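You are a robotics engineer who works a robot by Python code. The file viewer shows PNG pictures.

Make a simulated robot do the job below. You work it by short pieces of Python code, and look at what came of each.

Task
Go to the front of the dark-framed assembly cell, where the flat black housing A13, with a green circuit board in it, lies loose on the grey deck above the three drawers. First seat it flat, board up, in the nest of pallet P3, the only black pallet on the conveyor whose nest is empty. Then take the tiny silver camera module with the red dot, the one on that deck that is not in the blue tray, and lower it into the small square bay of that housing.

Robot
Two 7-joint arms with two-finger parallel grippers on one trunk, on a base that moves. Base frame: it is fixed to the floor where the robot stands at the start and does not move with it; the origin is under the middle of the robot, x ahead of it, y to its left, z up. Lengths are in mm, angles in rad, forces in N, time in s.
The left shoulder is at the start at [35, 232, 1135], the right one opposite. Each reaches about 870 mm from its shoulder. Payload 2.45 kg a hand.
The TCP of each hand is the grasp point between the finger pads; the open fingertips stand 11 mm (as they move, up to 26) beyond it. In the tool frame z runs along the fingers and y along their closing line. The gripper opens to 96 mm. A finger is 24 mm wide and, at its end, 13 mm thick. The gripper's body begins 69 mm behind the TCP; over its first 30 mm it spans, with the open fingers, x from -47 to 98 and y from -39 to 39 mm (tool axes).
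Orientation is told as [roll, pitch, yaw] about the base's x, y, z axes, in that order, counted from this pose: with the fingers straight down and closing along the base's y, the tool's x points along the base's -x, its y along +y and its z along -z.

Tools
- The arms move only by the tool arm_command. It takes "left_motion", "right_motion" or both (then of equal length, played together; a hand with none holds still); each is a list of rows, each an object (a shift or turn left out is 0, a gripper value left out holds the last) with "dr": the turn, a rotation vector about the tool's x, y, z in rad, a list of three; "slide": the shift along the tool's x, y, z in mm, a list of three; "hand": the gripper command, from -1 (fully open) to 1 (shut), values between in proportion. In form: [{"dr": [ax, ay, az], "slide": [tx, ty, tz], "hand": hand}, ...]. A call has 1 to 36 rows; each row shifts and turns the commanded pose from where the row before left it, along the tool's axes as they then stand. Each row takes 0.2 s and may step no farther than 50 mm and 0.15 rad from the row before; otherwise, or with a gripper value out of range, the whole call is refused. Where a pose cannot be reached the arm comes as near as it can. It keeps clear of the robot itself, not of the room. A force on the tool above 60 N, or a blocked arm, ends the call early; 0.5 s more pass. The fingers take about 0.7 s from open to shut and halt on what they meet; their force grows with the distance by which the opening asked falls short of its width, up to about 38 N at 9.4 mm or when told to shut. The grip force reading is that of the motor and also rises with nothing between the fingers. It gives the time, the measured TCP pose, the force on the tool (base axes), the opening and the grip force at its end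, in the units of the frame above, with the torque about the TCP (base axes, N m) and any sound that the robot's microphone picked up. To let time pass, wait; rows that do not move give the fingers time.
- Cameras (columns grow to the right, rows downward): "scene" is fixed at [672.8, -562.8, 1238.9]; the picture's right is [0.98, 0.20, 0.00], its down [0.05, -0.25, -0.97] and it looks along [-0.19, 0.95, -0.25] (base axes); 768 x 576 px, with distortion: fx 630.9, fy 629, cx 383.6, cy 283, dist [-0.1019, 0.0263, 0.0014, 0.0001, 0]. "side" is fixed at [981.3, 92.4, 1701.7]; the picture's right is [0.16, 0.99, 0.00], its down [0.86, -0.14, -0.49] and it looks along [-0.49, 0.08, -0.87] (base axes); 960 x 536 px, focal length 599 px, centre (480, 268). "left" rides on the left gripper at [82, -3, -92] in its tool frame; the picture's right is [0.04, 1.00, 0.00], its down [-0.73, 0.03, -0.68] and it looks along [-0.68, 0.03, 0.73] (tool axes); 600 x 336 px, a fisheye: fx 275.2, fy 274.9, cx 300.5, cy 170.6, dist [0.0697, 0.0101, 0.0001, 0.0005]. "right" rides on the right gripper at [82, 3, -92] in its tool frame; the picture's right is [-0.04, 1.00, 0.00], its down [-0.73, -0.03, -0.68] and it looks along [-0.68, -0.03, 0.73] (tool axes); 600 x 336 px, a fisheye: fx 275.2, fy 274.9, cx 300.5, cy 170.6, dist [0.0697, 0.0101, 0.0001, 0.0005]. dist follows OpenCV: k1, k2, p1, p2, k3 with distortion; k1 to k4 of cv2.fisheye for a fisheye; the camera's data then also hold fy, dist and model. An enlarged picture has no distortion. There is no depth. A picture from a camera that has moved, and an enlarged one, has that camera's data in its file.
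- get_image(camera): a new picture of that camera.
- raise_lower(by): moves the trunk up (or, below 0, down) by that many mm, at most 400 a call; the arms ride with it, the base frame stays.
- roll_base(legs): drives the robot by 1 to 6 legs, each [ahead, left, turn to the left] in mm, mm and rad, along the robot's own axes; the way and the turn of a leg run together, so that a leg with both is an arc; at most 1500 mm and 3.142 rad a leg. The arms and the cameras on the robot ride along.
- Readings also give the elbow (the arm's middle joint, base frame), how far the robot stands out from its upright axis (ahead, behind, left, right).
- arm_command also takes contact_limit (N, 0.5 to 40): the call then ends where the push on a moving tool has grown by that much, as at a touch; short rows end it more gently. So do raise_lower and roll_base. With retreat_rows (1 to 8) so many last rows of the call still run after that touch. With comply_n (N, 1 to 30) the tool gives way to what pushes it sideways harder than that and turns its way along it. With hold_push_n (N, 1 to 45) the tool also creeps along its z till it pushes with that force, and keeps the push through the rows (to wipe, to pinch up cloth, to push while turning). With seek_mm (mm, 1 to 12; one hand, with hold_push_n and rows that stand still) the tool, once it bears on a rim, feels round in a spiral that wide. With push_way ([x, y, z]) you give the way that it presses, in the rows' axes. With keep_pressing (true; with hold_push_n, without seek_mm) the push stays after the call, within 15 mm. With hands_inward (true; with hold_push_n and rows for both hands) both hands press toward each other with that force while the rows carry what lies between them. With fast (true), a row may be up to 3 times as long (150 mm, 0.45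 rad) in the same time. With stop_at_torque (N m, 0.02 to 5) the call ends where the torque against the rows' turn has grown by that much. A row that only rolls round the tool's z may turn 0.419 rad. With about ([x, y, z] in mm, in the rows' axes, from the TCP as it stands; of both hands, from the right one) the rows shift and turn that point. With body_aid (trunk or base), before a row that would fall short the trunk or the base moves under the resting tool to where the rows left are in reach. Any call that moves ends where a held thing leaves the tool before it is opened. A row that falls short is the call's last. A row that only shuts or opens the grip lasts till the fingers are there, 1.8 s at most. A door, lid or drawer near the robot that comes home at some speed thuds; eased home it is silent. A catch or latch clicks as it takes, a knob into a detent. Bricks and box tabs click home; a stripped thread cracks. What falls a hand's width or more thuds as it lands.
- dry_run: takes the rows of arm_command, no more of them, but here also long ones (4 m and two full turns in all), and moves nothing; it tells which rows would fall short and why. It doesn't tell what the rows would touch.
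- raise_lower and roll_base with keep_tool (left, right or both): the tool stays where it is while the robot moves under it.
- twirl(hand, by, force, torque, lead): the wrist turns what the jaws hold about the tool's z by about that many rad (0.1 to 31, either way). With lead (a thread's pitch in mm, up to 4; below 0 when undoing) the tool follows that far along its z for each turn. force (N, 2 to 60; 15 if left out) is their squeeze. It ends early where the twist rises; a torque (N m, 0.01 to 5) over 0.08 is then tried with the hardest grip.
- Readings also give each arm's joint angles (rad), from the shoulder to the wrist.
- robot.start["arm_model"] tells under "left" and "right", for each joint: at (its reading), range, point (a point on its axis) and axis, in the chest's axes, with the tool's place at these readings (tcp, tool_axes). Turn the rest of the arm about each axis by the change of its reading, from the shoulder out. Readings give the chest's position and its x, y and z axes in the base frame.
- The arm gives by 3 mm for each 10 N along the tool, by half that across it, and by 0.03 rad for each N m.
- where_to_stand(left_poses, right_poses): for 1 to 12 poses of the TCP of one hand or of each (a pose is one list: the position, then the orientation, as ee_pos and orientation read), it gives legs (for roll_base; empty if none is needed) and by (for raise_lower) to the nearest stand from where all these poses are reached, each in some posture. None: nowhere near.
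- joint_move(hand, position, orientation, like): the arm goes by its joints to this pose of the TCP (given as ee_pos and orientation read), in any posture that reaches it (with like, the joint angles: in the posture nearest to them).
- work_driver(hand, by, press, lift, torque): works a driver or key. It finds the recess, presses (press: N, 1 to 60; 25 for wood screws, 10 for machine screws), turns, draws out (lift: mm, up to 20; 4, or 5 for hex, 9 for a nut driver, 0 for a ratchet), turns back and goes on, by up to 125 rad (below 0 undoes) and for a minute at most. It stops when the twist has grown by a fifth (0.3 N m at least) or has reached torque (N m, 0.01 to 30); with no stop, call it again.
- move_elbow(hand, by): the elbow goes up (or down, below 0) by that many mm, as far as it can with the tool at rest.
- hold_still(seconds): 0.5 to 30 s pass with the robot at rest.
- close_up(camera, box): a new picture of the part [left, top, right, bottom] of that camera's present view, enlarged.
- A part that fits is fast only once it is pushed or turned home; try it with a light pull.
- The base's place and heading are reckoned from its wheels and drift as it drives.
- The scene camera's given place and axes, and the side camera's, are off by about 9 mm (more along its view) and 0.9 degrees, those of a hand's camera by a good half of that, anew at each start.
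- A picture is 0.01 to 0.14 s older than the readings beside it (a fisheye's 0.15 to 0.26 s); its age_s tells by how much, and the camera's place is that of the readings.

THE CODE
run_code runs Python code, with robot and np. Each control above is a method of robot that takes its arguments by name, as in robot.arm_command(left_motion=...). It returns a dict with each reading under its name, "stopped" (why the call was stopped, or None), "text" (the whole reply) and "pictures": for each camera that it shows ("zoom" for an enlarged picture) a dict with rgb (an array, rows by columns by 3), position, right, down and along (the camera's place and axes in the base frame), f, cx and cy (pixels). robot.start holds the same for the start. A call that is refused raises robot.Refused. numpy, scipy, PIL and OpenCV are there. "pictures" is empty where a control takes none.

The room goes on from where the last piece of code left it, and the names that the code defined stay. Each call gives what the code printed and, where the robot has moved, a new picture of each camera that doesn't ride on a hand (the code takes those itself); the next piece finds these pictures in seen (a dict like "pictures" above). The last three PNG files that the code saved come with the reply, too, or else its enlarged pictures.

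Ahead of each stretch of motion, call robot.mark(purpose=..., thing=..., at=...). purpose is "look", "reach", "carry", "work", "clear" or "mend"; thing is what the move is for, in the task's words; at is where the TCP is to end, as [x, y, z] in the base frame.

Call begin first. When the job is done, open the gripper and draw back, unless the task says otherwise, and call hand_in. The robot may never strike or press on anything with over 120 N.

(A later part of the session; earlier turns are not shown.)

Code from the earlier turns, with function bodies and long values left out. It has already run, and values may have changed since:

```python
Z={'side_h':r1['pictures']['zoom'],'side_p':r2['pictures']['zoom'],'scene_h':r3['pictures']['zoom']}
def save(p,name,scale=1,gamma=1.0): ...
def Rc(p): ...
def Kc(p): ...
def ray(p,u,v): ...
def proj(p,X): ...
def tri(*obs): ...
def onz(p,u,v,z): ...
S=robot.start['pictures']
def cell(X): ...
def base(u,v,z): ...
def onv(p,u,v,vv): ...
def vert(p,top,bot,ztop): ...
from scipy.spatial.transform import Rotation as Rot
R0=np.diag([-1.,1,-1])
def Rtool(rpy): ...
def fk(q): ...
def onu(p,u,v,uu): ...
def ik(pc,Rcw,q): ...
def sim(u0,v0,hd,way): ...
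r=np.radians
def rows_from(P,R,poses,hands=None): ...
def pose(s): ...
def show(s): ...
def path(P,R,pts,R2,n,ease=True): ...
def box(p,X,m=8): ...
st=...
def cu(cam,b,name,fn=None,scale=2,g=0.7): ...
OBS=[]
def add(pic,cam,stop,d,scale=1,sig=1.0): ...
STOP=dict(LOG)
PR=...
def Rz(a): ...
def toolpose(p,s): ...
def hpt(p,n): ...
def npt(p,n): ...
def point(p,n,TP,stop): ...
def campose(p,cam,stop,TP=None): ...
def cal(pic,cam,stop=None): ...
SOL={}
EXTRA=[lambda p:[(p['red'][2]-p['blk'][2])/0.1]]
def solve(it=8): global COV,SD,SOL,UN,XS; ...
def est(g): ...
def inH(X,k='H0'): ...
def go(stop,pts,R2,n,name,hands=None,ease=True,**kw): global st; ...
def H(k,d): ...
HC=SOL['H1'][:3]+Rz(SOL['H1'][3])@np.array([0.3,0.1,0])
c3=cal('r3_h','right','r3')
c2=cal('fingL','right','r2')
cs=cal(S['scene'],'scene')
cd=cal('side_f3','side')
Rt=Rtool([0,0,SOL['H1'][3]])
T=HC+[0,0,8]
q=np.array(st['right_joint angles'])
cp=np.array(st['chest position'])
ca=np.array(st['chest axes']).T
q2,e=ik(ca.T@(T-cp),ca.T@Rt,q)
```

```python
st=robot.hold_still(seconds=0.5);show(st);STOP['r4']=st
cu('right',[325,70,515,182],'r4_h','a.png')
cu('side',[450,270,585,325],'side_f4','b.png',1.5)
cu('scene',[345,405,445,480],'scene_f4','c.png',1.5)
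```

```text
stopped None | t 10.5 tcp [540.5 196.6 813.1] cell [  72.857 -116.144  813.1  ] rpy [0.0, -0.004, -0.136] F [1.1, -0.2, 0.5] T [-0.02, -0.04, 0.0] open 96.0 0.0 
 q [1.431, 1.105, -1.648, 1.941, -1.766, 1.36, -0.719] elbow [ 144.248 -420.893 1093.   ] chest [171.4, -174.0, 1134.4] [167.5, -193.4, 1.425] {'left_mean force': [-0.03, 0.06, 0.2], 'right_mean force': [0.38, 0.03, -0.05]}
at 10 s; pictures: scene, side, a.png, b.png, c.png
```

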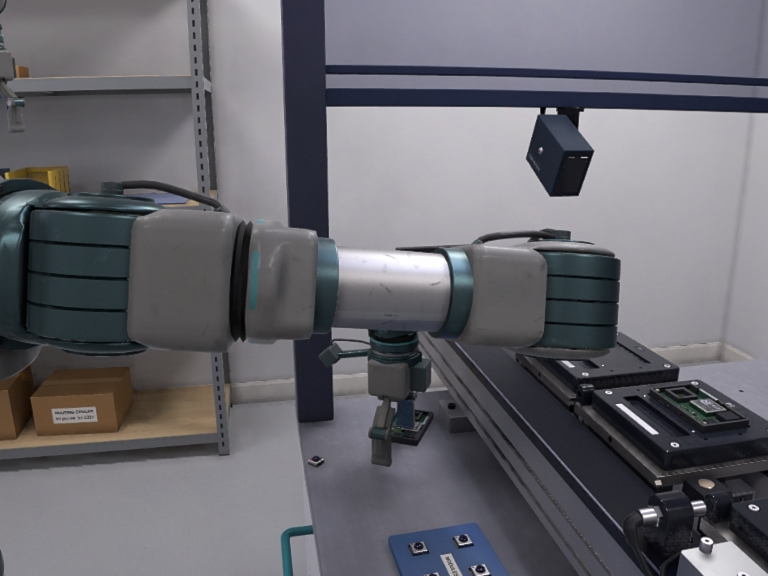

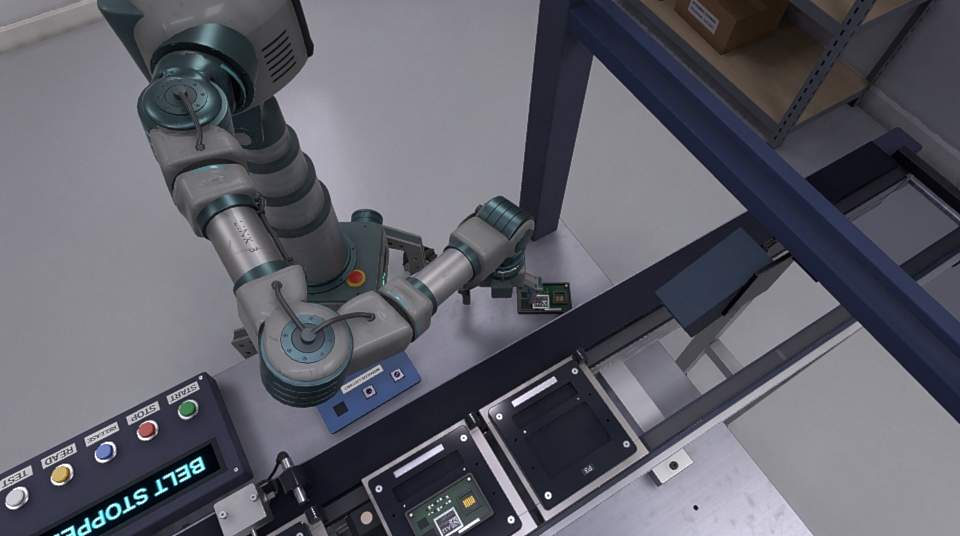

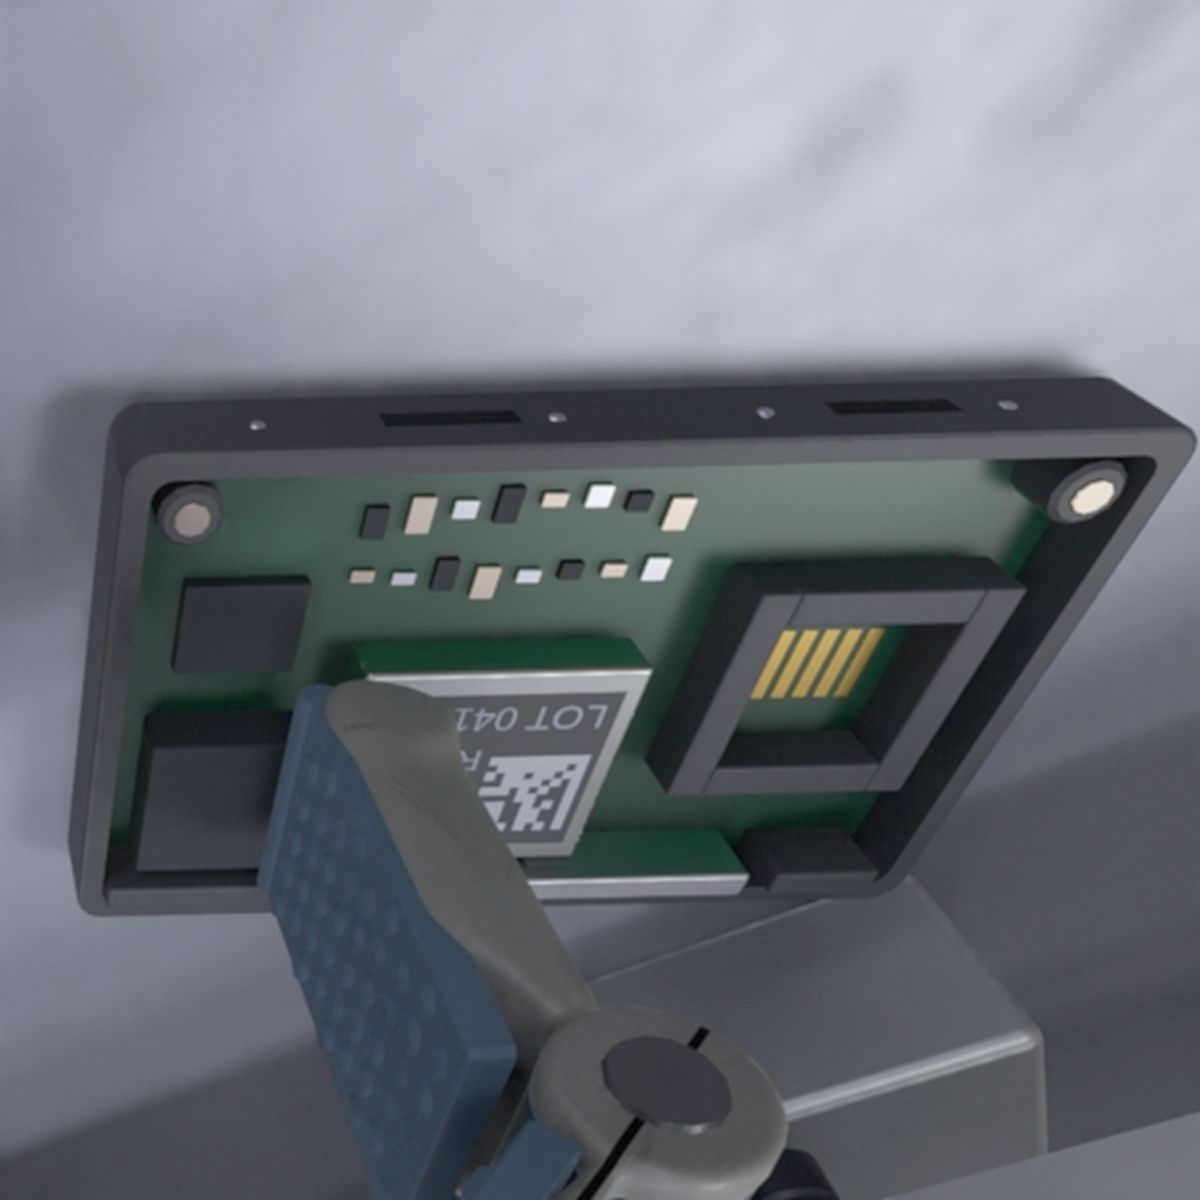

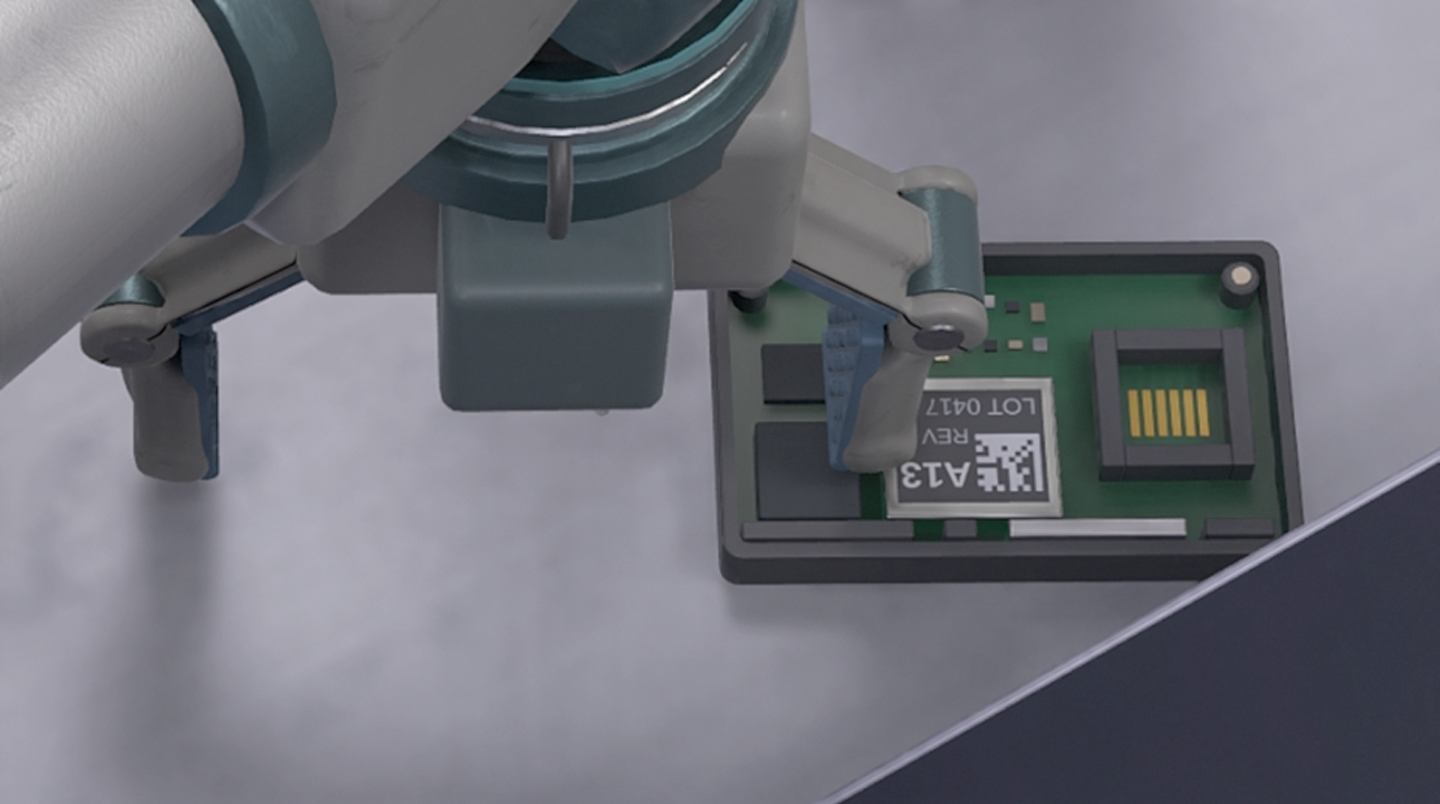

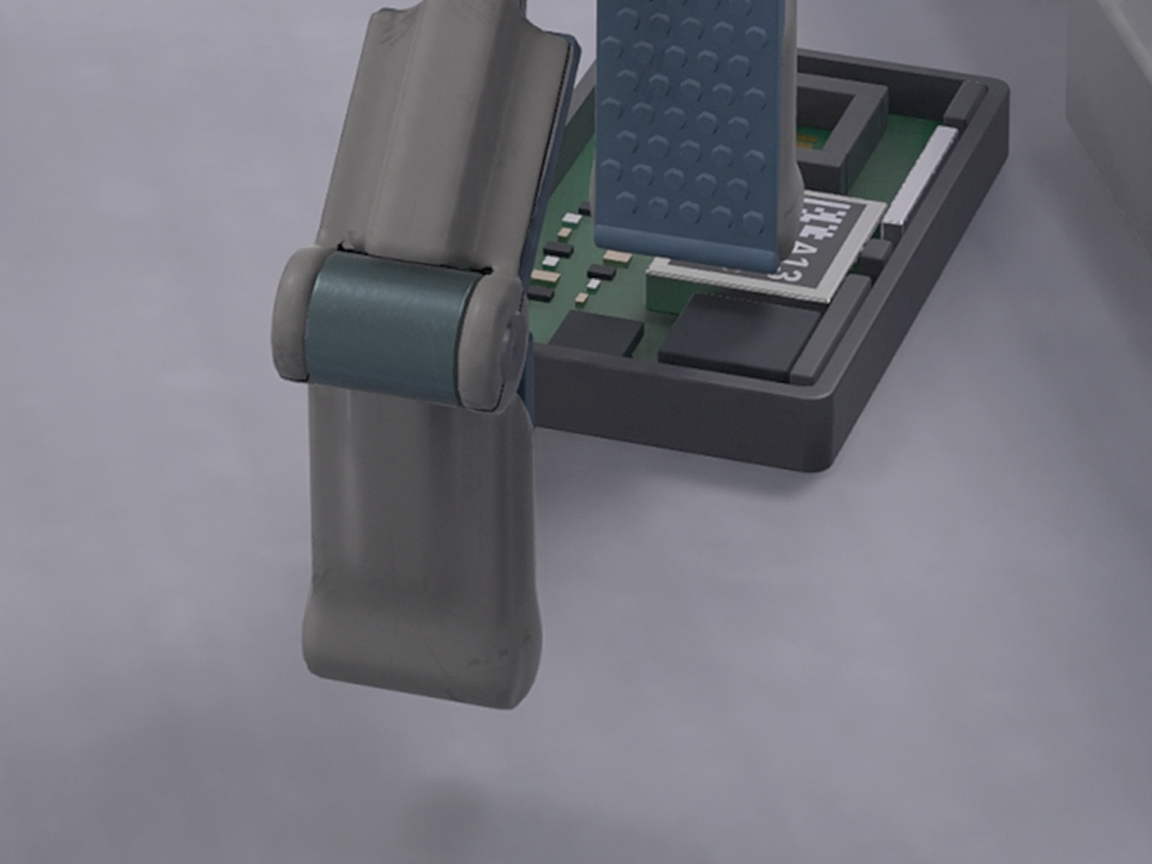

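```python
OBS[:]=[o for o in OBS if o[2]!='r3']
add('r4_h','right','r4',H('H1',{'boss1':(192,519),'boss2':(1093,497),'w1':(656,569),'w2':(600,496.5),'sh_fl':(652,669),'sh_bl':(572,854),'bay_o_fr':(763,596),'bay_o_fl':(1027,589),'bay_o_bl':(901,790),'bay_o_br':(669,795),'bay_i_fr':(786,628),'bay_i_fl':(967,624),'bay_i_bl':(881,763),'bay_i_br':(716,767)}),2,0.8)
add('side_f4','side','r4',{**H('H1',{'boss2':(1241,275),'w1':(1040,344),'sh_fl':(1054,378),'sh_bl':(1062,516),'sh_br':(887,517)}),'T:kn--':(128,347),'T:kn-+':(938,338),'T:tip--':(218,477),'T:tip-+':(830,470)},1.5,1.2)
add('scene_f4','scene','r4',{**H('H1',{'w2':(572,217),'sh_br':(829,300),'sh_bl':(886,203)}),'T:tip++':(595,246),'T:tip-+':(777,273),'T:kn--':(516,347)},1.5,1.5)
solve()
for k in ('mount','H0','H1','hb','N','d_r2','d_r4'): print(k,SOL[k],SD[k])
HC=SOL['H1'][:3]+Rz(SOL['H1'][3])@np.array([0.3,0.1,0]);print(cell(HC))
print(est(lambda p:toolpose(p,'r4')[1].T@(p['H1'][:3]-toolpose(p,'r4')[0])))
DECK=SOL['H1'][2]-10.3
c=cal('side_b','side');print('post',[cell(onz(c,*px,DECK)) for px in [(782,246),(825,298),(889,266)]])
Rt=Rtool([0,0,SOL['H1'][3]]);T=HC+[0,0,8]
for n,x in {'box corner':[-47,17,-72],'body':[-26,39,-69],'knuckle':[-14,69,-35],'tip':[-12,61,11],'cam':[112,15,-100]}.items(): print(n,cell(T+Rt@np.array(x)))
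cu('scene',[305,320,445,425],'scene_cam','a.png',1.5)
```

```text
it 4 rms 0.7209037206917513
  out scene_h2 H0:bay_o_fr [-0.676  2.985]
  out fingR T:top-- [2.3   2.518]
  out fingL T:top-+ [-2.542  2.469]
mount [ 2.639  7.258  0.831 -0.013 -0.001 -0.012] [0.222 0.244 0.245 0.001 0.002 0.002]
H0 [540.919 198.096 795.562  -0.135] [0.482 0.489 0.553 0.002]
H1 [545.991 272.405 795.559  -0.14 ] [0.517 0.521 0.554 0.003]
hb [ 39.277 -21.     -0.   ] [0.09  0.001 0.001]
N [804.341 228.795 940.683   0.39 ] [0.721 0.757 0.631 0.002]
d_r2 [-0.47   0.418 -0.022 -0.    -0.001 -0.001] [0.473 0.483 0.482 0.001 0.002 0.002]
d_r4 [-0.557 -0.645 -0.093 -0.     0.     0.001] [0.476 0.481 0.516 0.001 0.002 0.002]
[106.774 -48.038 795.559]
(array([ 4.336, 76.575, 17.411]), array([0.162, 0.183, 0.202]))
post [array([-50.444,  -0.383, 785.259]), array([ -0.276,   1.91 , 785.259]), array([  0.4  ,  53.38 , 785.259])]
box corner [155.954 -56.943 875.559]
body [148.844 -27.372 872.559]
knuckle [153.535   4.597 838.559]
tip [147.787  -1.317 792.559]
cam [ 17.458  21.184 903.559]
at 10 s; pictures: a.png
```

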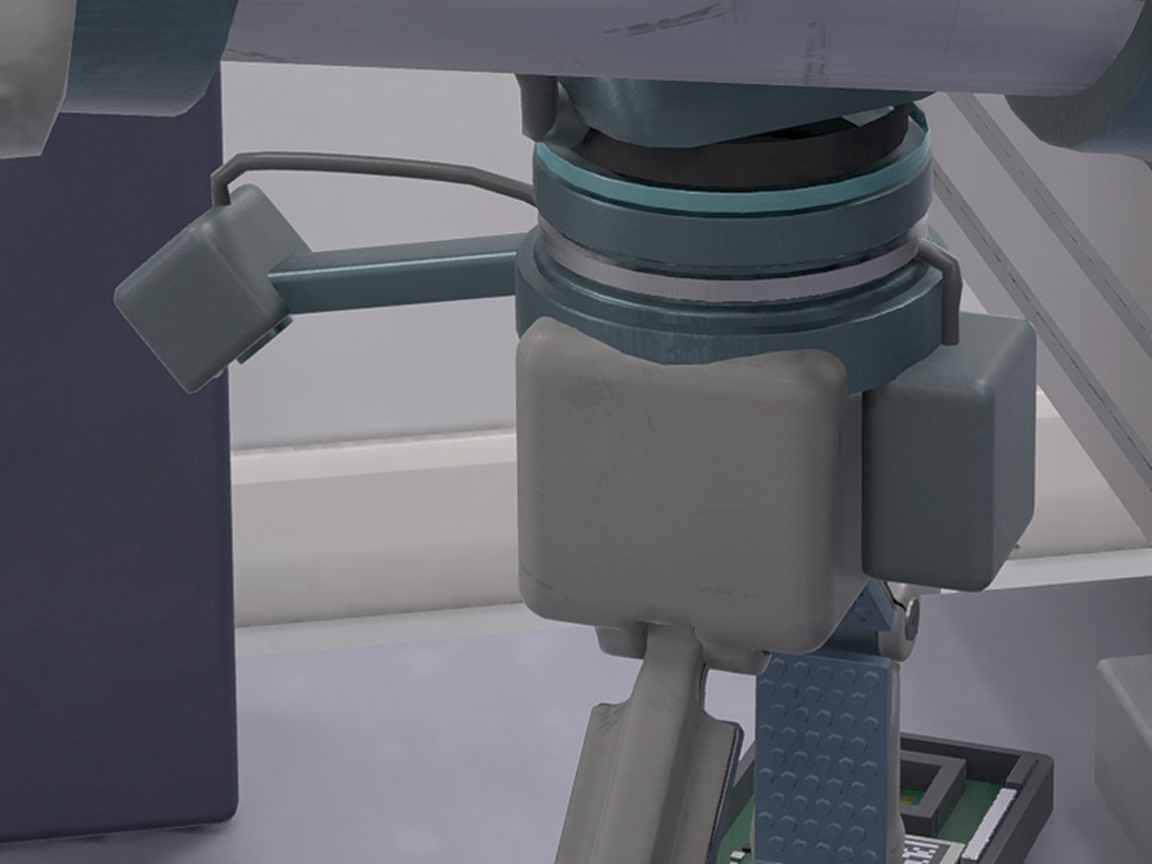

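```python
P,R=toolpose(SOL,'r4');o,d=ray(cal('scene_cam','scene'),114/1.5,298/1.5);o=R.T@(o-P);d=R.T@d
cc=[o+d*(y-o[1])/d[1] for y in (-8,-1)];print('camera corner',cc)
assert cc[1][0]<112
GH=SOL['H1'][:3]+Rz(SOL['H1'][3])@np.array([2.5,0.1,0])
robot.mark(purpose='reach',thing='housing A13',at=[float(x) for x in GH+[0,0,8]])
def go(stop,pts,R2,n,name,hands=None,ease=True,still=0,**kw):
    global st
    P,R=toolpose(SOL,stop) if isinstance(stop,str) else stop
    rows=rows_from(P,R,path(P,R,pts,R2,n,ease),hands)+[{'slide':[0,0,0]}]*still
    st=robot.arm_command(right_motion=rows,**kw);show(st)
    if name: STOP[name]=st
    return st
T=GH+[0,0,17];print(T)
go('r4',[(P+T)/2+[1.5,0,6],T],Rtool([0,0,SOL['H1'][3]]),7,'r5',still=1)
cu('right',[165,90,405,200],'r5_h','a.png')
cu('scene',[355,375,465,457],'scene_f5','b.png',1.5)
cu('side',[490,265,625,322],'side_f5','c.png',1.5)
```

```text
camera corner [array([ 104.685,   -8.   , -107.213]), array([ 107.961,   -1.   , -104.16 ])]
[548.48  272.154 812.559]
stopped None | t 12.2 tcp [549.8 274.2 811.5] cell [110.669 -47.744 811.5  ] rpy [-0.008, 0.003, -0.144] F [0.7, 0.3, -0.7] T [-0.01, -0.01, -0.03] open 96.0 0.0 
 q [1.463, 0.93, -1.639, 1.621, -1.688, 1.363, -0.866] elbow [ 135.075 -360.289 1092.6  ] chest [171.8, -172.4, 1133.9] [167.5, -193.4, 1.425] {"right joints allow a turn about the tool's z of": [3.84, -2.094]}
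at 12 s; pictures: scene, side, a.png, b.png, c.png
```

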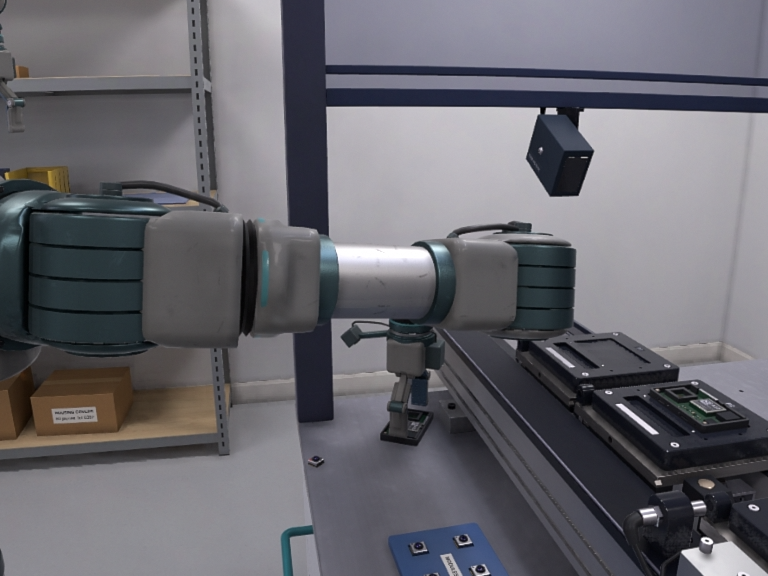

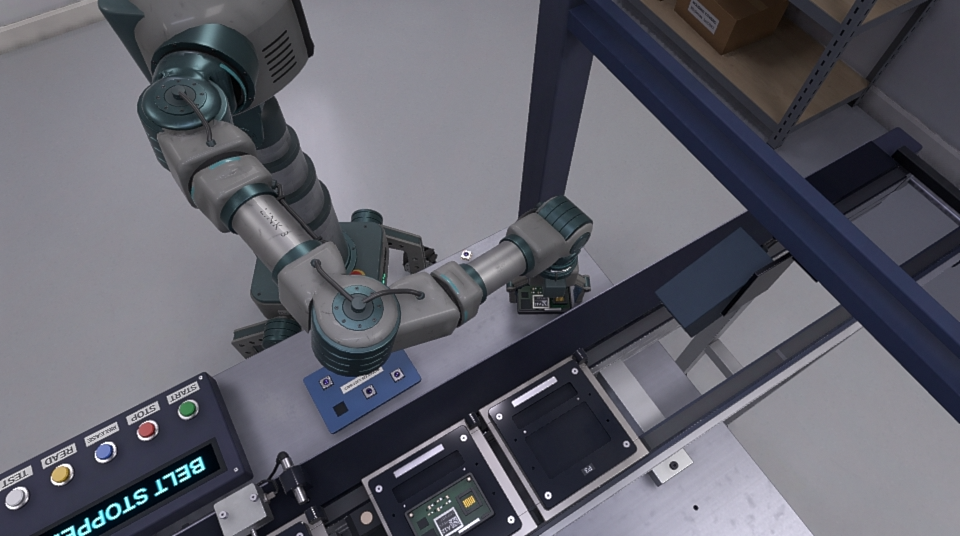

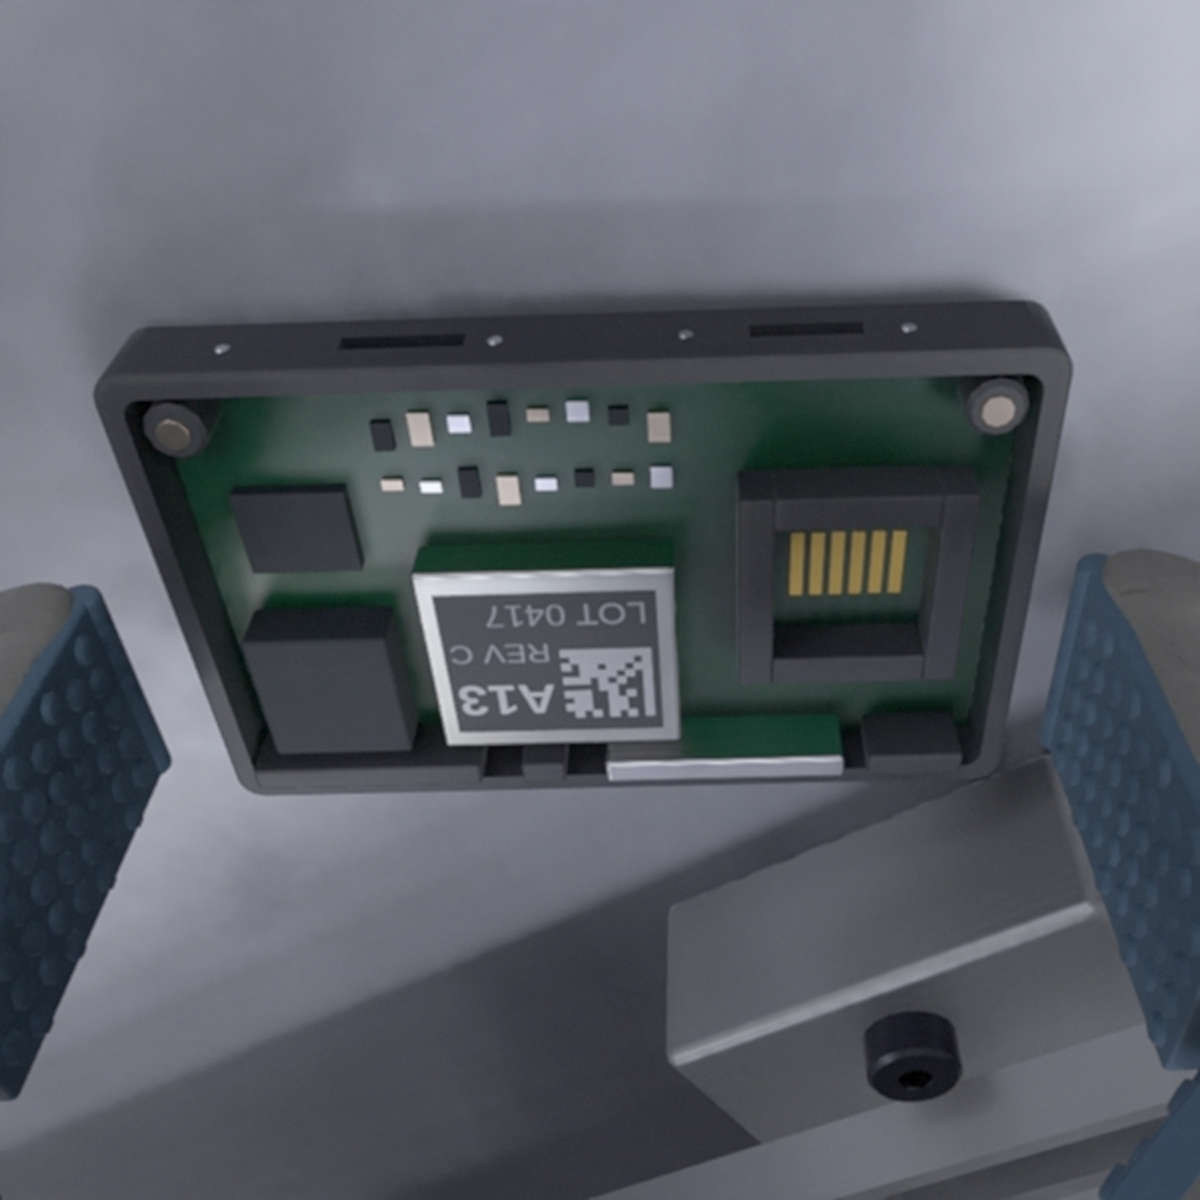

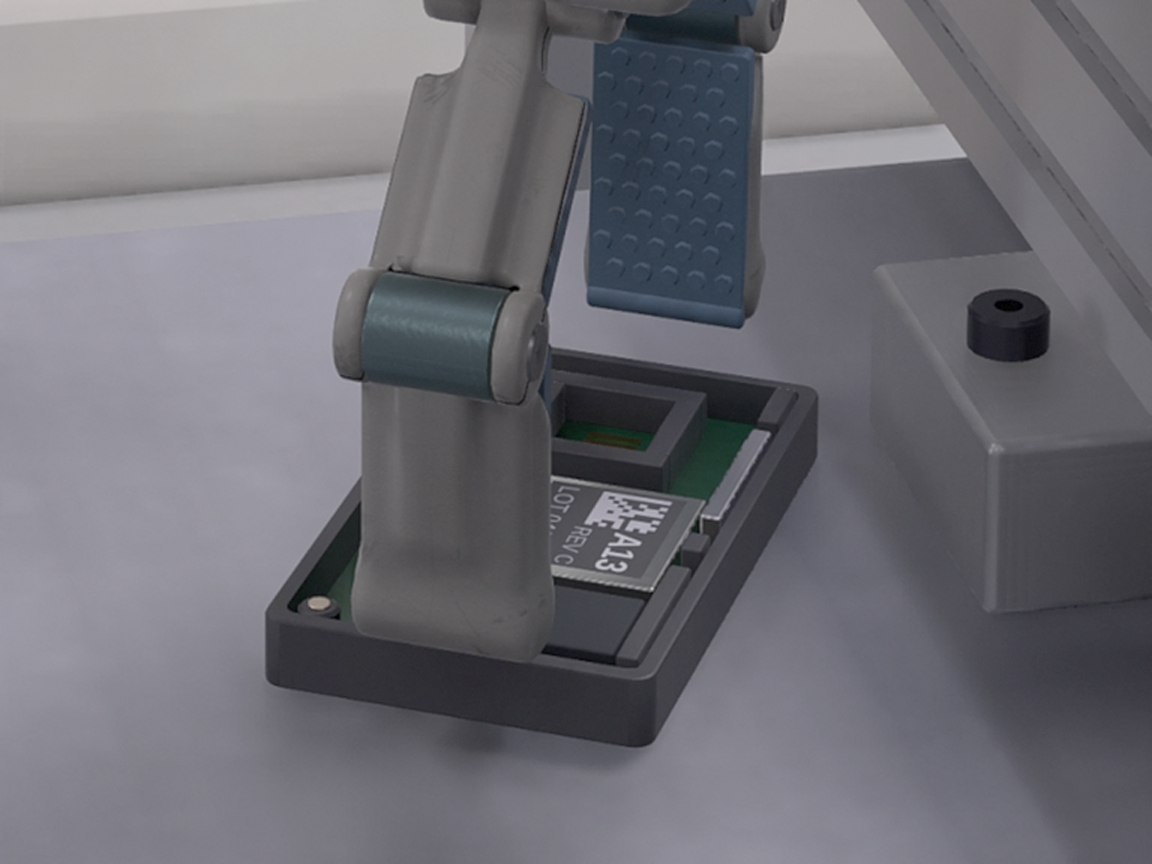

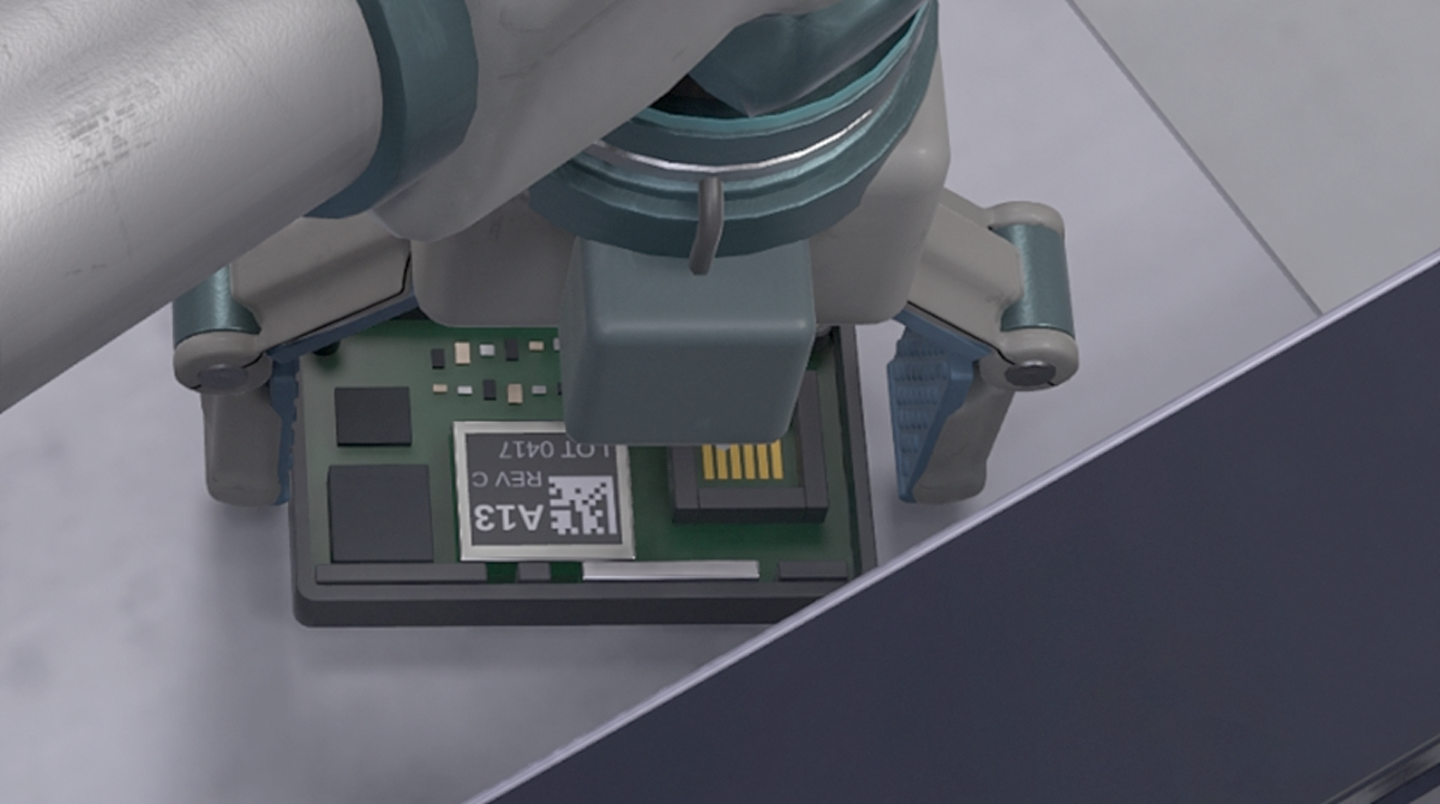

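```python
add('r5_h','right','r5',H('H1',{'boss1':(173,433),'boss2':(998,411),'w1':(661,477),'w2':(577,412),'sh_fr':(413,573),'sh_fl':(675,567),'sh_bl':(680,740),'sh_br':(447,746),'bay_o_fr':(739,501),'bay_o_fl':(979,495),'bay_o_bl':(953,679),'bay_o_br':(741,684),'bay_i_fr':(776,532),'bay_i_fl':(940,528),'bay_i_bl':(924,655),'bay_i_br':(773,658)}),2,0.8)
add('side_f5','side','r5',{**H('H1',{'sh_fr':(453,422),'sh_bl':(635,558),'sh_br':(460,560)}),'T:kn--':(222,378),'T:kn-+':(1030,374),'T:tip--':(291,502),'T:tip-+':(899,500)},1.5,1.2)
add('scene_f5','scene','r5',{**H('H1',{'boss1':(318,603)}),'T:tip++':(587,304),'T:tip-+':(742,328),'T:kn--':(538,349)},1.5,1.5)
solve()
for k in ('mount','H1','hb','N','d_r2','d_r4','d_r5'): print(k,SOL[k],SD[k])
print(est(lambda p:toolpose(p,'r5')[1].T@(p['H1'][:3]-toolpose(p,'r5')[0])))
def rpy(R): return Rot.from_matrix(R@R0).as_euler('xyz')
for s in ('r2','r4','r5'):
    P,R=toolpose(SOL,s);x=STOP[s];p,Rf,_,_=fk(x['right_joint angles']);ca=np.array(x['chest axes']).T
    print(s,P,rpy(R),'fk',ca@p+x['chest position']-P,rpy(ca@Rf))
```

```text
it 5 rms 0.8264024123635724
  out scene_h2 H0:bay_o_fr [-0.635  3.017]
  out fingR T:top-- [2.862 2.621]
  out fingL T:top-+ [-2.467  2.555]
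  out side_f5 T:kn-+ [-2.666  0.297]
  out side_f5 T:tip-- [-5.231  0.953]
mount [ 2.81   7.027  0.683 -0.013 -0.001 -0.013] [0.206 0.222 0.23  0.001 0.002 0.001]
H1 [546.182 273.283 794.859  -0.14 ] [0.418 0.416 0.448 0.002]
hb [ 39.366 -21.      0.   ] [0.08  0.001 0.001]
N [804.834 228.893 940.488   0.389] [0.621 0.655 0.569 0.002]
d_r2 [-0.227  0.821 -0.443  0.001 -0.002 -0.001] [0.403 0.414 0.414 0.001 0.002 0.001]
d_r4 [-0.362  0.053 -0.715  0.001  0.     0.001] [0.395 0.395 0.421 0.001 0.002 0.001]
d_r5 [-0.365 -1.318  0.975 -0.002  0.002  0.002] [0.406 0.411 0.415 0.002 0.002 0.001]
(array([ 3.197,  0.122, 17.63 ]), array([0.125, 0.094, 0.185]))
r2 [536.873 190.021 925.857] [ 0.004  0.001 -0.136] fk [ 2.118 -4.576  1.754] [ 0.006  0.006 -0.135]
r4 [540.138 196.653 812.385] [ 0.001 -0.004 -0.135] fk [ 2.705 -4.348  1.149] [ 0.002 -0.003 -0.137]
r5 [549.435 272.882 812.475] [-0.01   0.005 -0.142] fk [ 3.679 -1.225  1.349] [-0.003  0.005 -0.144]
at 12 s; pictures: none, as the robot has not moved
```

```python
OBS[:]=[o for o in OBS if not(o[0]=='side_f5' and o[3].startswith('T:'))]
P,R=toolpose(SOL,'r5');T=P+Rz(-0.14)@np.array([-0.5,-0.3,-9.7])
robot.mark(purpose='reach',thing='housing A13',at=[float(x) for x in T])
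go('r5',[T],Rtool([-0.003,0.001,-0.140]),4,None,contact_limit=5)
hd_=lambda w:1-2*w/96.
if st['stopped'] is None:
    st=robot.arm_command(right_motion=[{'hand':hd_(84)},{'slide':[0,0,0]}]);show(st);STOP['r6']=st
cu('right',[165,90,405,200],'r6_h','a.png')
cu('scene',[355,375,465,457],'scene_f6','b.png',1.5)
```

```text
stopped None | t 13.5 tcp [549.6 272.6 802. ] cell [109.881 -49.151 802.   ] rpy [0.006, -0.003, -0.145] F [-0.5, -0.5, -0.7] T [-0.02, 0.02, -0.01] open 96.0 0.0 
 q [1.447, 0.93, -1.646, 1.627, -1.712, 1.34, -0.853] elbow [ 134.478 -360.695 1083.5  ] chest [171.8, -172.6, 1133.9] [167.5, -193.4, 1.425] {"right joints allow a turn about the tool's z of": [3.84, -2.094]}
stopped None | t 14.3 tcp [549.8 272.6 802.5] cell [110.067 -49.226 802.5  ] rpy [0.004, -0.003, -0.145] F [-0.2, -0.6, 1.7] T [-0.03, 0.05, 0.0] open 91.7 27.5 
 q [1.447, 0.929, -1.644, 1.625, -1.71, 1.34, -0.855] elbow [ 134.478 -360.695 1083.5  ] chest [171.7, -172.7, 1134.0] [167.5, -193.4, 1.425] {'left_mean force': [0.4, 0.02, -0.15], 'right_mean force': [0.18, -0.19, 0.68], "right joints allow a turn about the tool's z of": [3.84, -2.094]}
at 14 s; pictures: scene, side, a.png, b.png
```

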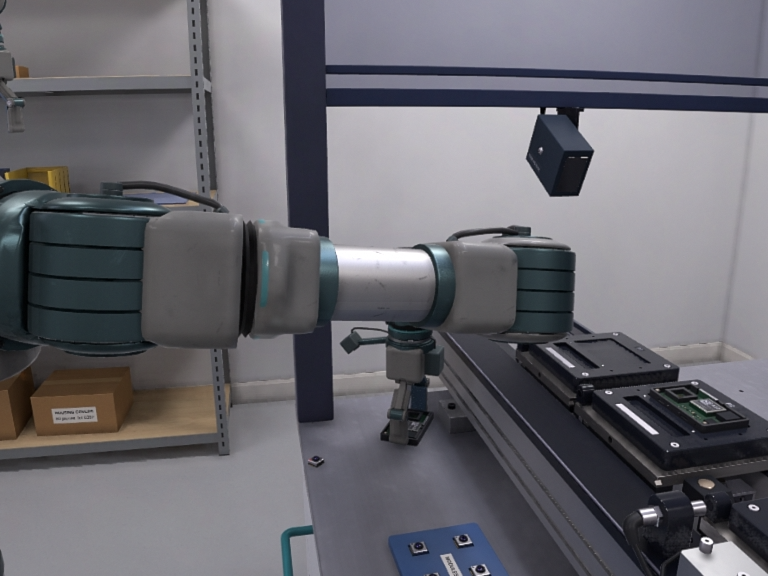

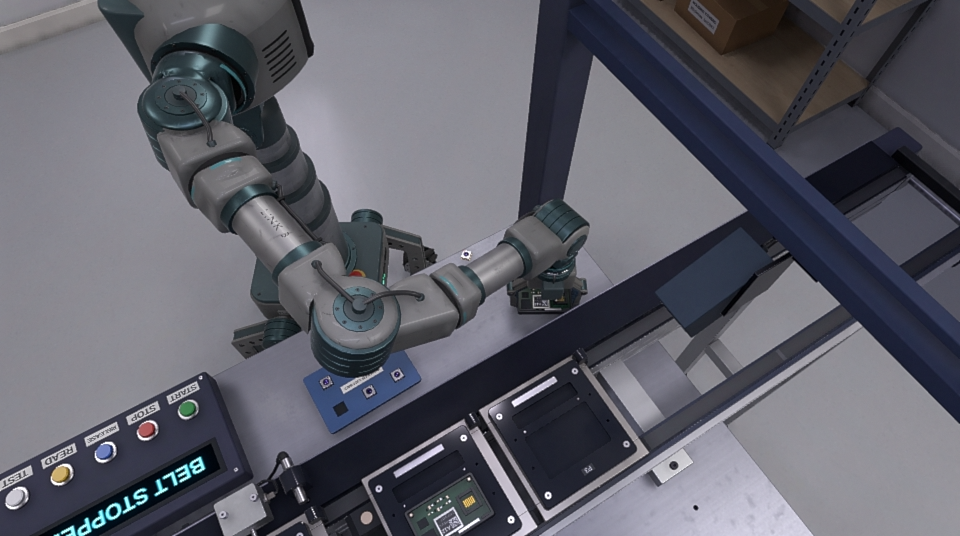

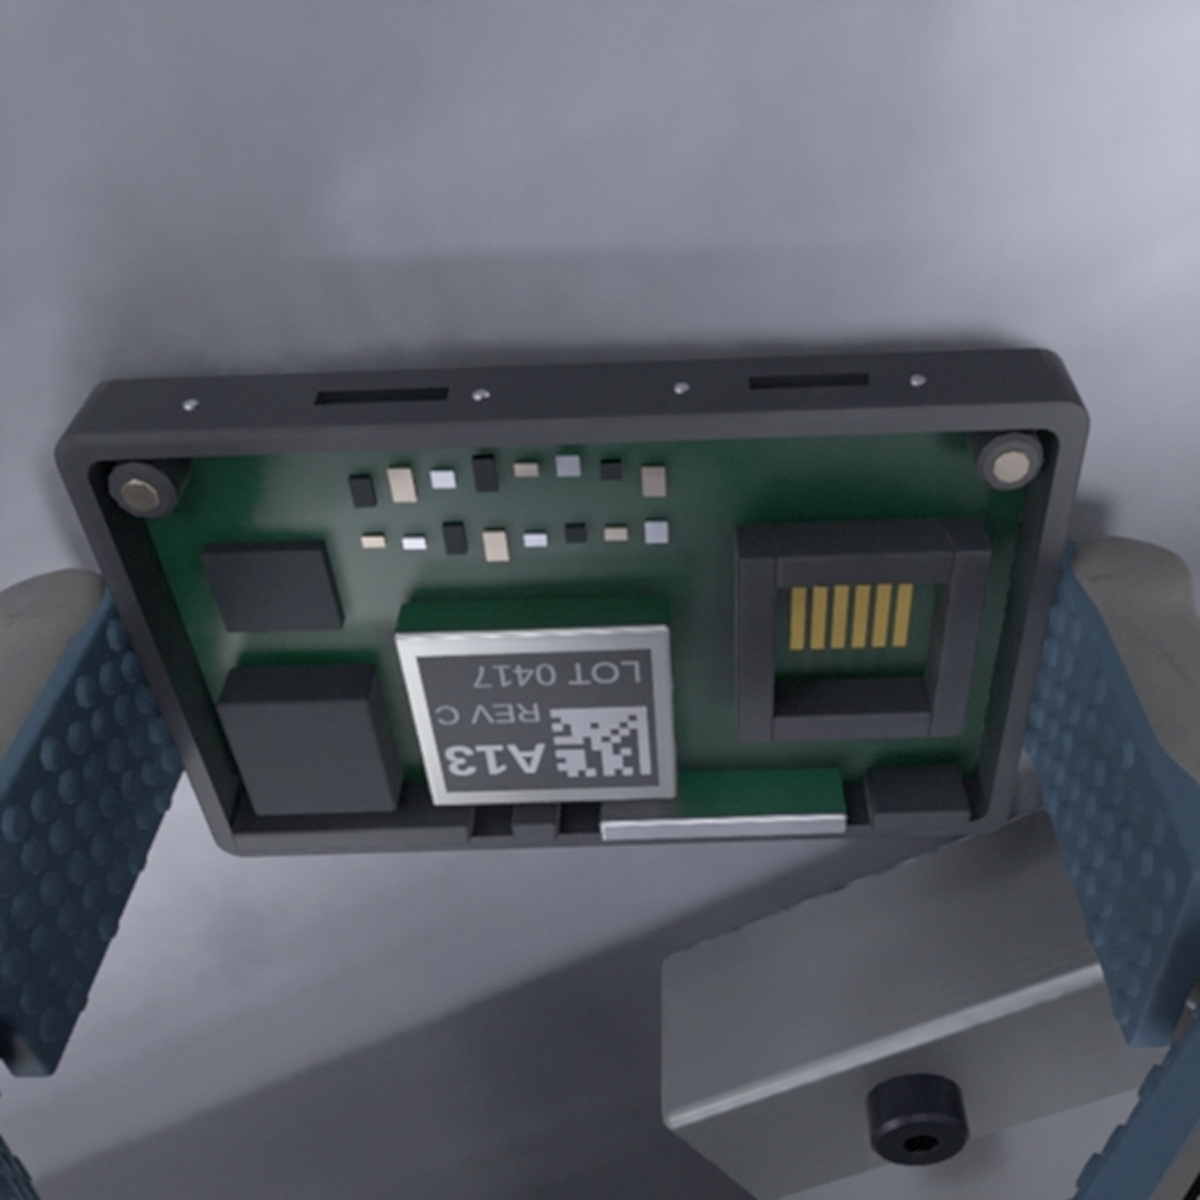

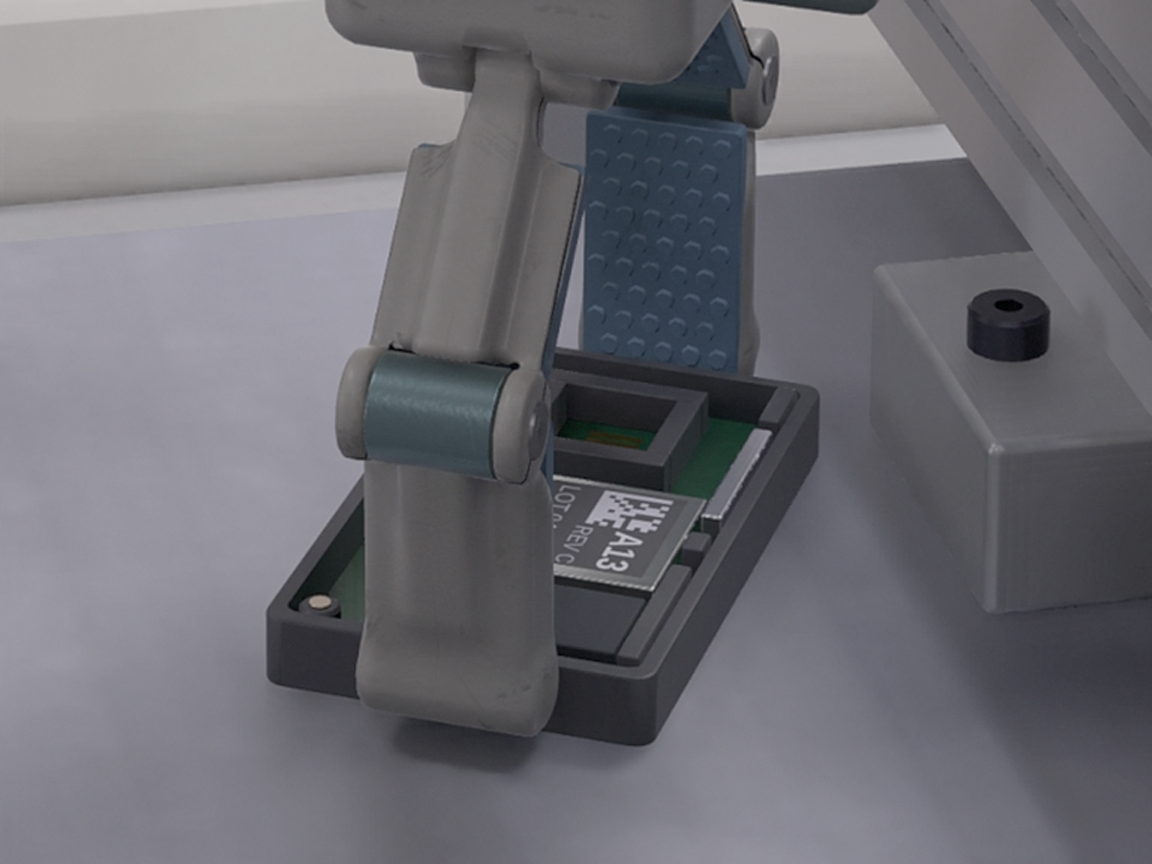

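```python
add('r6_h','right','r6',H('H2',{'boss1':(141,495),'boss2':(1011,466),'w1':(656.5,532),'w2':(568,466),'sh_fr':(395,632),'sh_fl':(670,625),'sh_bl':(676,799),'sh_br':(433,806),'bay_o_fr':(737,560),'bay_o_fl':(991,554),'bay_o_bl':(962,737),'bay_o_br':(740,742),'bay_i_fr':(777,587),'bay_i_fl':(949,583),'bay_i_bl':(931,712),'bay_i_br':(774,716)}),2,0.8)
add('scene_f6','scene','r6',H('H2',{'boss1':(320,602),'sh_br':(653,590),'sh_bl':(705,499)}),1.5,1.5)
PR['H2']=(SOL['H1'].copy(),None);EXTRA.append(lambda p:(p['H2']-p['H1'])/np.array([.4,.4,.05,.004]))
solve()
P,R=toolpose(SOL,'r6');hin=R.T@(SOL['H2'][:3]-P);Rin=R.T@Rz(SOL['H2'][3]);print(hin,Rot.from_matrix(Rin@R0).as_rotvec())
NC=SOL['N'][:3]+Rz(SOL['N'][3])@np.array([12.6-0.3,-0.1,0])
R2=Rz(SOL['N'][3])@Rin.T;T=NC+[0,0,10.3+10]-R2@hin;print(T,cell(T))
pts=[base(106,-62,850),base(112,-110,935),base(185,-168,988),base(275,-186,990),T]
ps=path(P,R,pts,R2,18)
for p_,R_ in ps:
    cs_=cell([p_+R_@(hin+Rin@np.array([a,b,-10.3])) for a in(-28,28) for b in(-46,46)]);cam=cell([p_+R_@np.array([108,y,-104]) for y in(-1,21)])
    print(cell(p_).round(),'hous umax',cs_[:,0].max().round(),'z',cs_[0,2].round(),'cam-post',np.round([np.hypot(max(c[0],0),min(c[1]-2,0)) for c in cam]))
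print(robot.dry_run(right_motion=rows_from(P,R,ps))['text'])
```

```text
it 4 rms 0.7142960525926211
  out scene_h2 H0:bay_o_fr [-0.549  2.955]
  out fingR T:top-- [2.604 2.738]
  out fingL T:top-+ [-2.746  2.801]
[ 2.619 -0.183  8.372] [ 0.003  0.002 -0.   ]
[819.008 235.071 968.85 ] [ 345.376 -185.281  968.85 ]
[109. -51. 813.] hous umax 153.0 z 795.0 cam-post [14. 25.]
[108. -55. 828.] hous umax 152.0 z 809.0 cam-post [14. 22.]
[106. -61. 846.] hous umax 150.0 z 827.0 cam-post [17. 19.]
[105. -69. 867.] hous umax 147.0 z 848.0 cam-post [26. 17.]
[104. -80. 890.] hous umax 146.0 z 872.0 cam-post [40. 24.]
[106. -94. 914.] hous umax 146.0 z 895.0 cam-post [58. 39.]
[ 113. -111.  936.] hous umax 152.0 z 918.0 cam-post [79. 60.]
[ 127. -129.  956.] hous umax 165.0 z 938.0 cam-post [103.  85.]
[ 147. -147.  972.] hous umax 184.0 z 954.0 cam-post [129. 112.]
[ 173. -162.  984.] hous umax 208.0 z 966.0 cam-post [157. 140.]
[ 201. -174.  991.] hous umax 234.0 z 973.0 cam-post [183. 167.]
[ 229. -181.  994.] hous umax 261.0 z 975.0 cam-post [208. 193.]
[ 256. -185.  993.] hous umax 287.0 z 974.0 cam-post [230. 216.]
[ 281. -186.  989.] hous umax 310.0 z 970.0 cam-post [251. 237.]
[ 303. -187.  983.] hous umax 331.0 z 964.0 cam-post [268. 254.]
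[ 321. -186.  977.] hous umax 348.0 z 959.0 cam-post [283. 270.]
[ 335. -186.  972.] hous umax 361.0 z 954.0 cam-post [295. 282.]
[ 345. -185.  969.] hous umax 371.0 z 950.0 cam-post [303. 290.]
every row is in reach
at 14 s; pictures: scene, side
```

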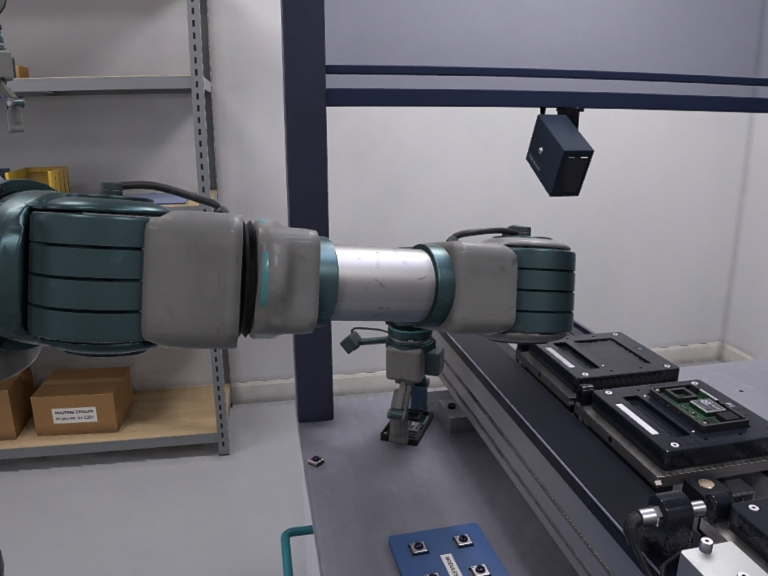

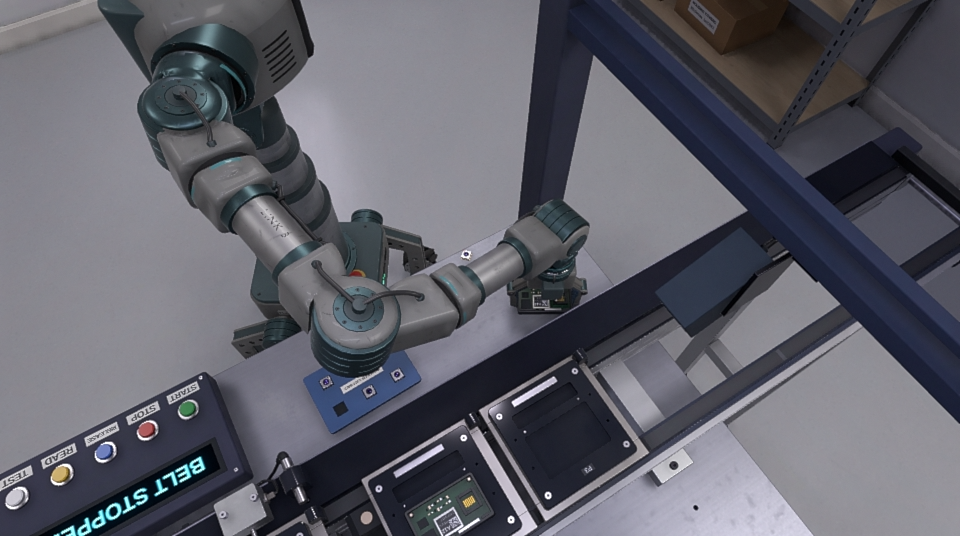

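```python
robot.mark(purpose='carry',thing='housing A13 to the nest of pallet P3',at=[float(x) for x in T-[0,0,13]])
go('r6',pts,R2,20,'r7',still=2)
Z['r7']=robot.get_image(camera='right')['pictures']['right']
cu('right',[130,40,440,215],'r7_w','a.png',2,0.6)
cu('scene',[530,300,675,400],'scene_f7','b.png',1.5,0.6)
cu('right',[165,90,405,200],'r7_h','c.png',2,0.6)
```

```text
stopped None | t 19.6 tcp [820.5 234.6 969.2] cell [ 346.581 -186.278  969.2  ] rpy [-0.001, -0.005, 0.394] F [0.4, 0.2, 0.2] T [0.01, 0.01, -0.01] open 91.7 27.1 
 q [1.714, 1.159, -1.531, 1.112, -1.597, 1.669, -2.159] elbow [ 145.133 -436.255 1149.3  ] chest [172.6, -173.6, 1134.0] [167.5, -193.4, 1.425] {'left_mean force': [-0.04, 0.05, 0.11], 'right_mean force': [0.12, 0.03, -0.62], "right joints allow a turn about the tool's z of": [5.061, -0.698]}
at 20 s; pictures: scene, side, a.png, b.png, c.png
```

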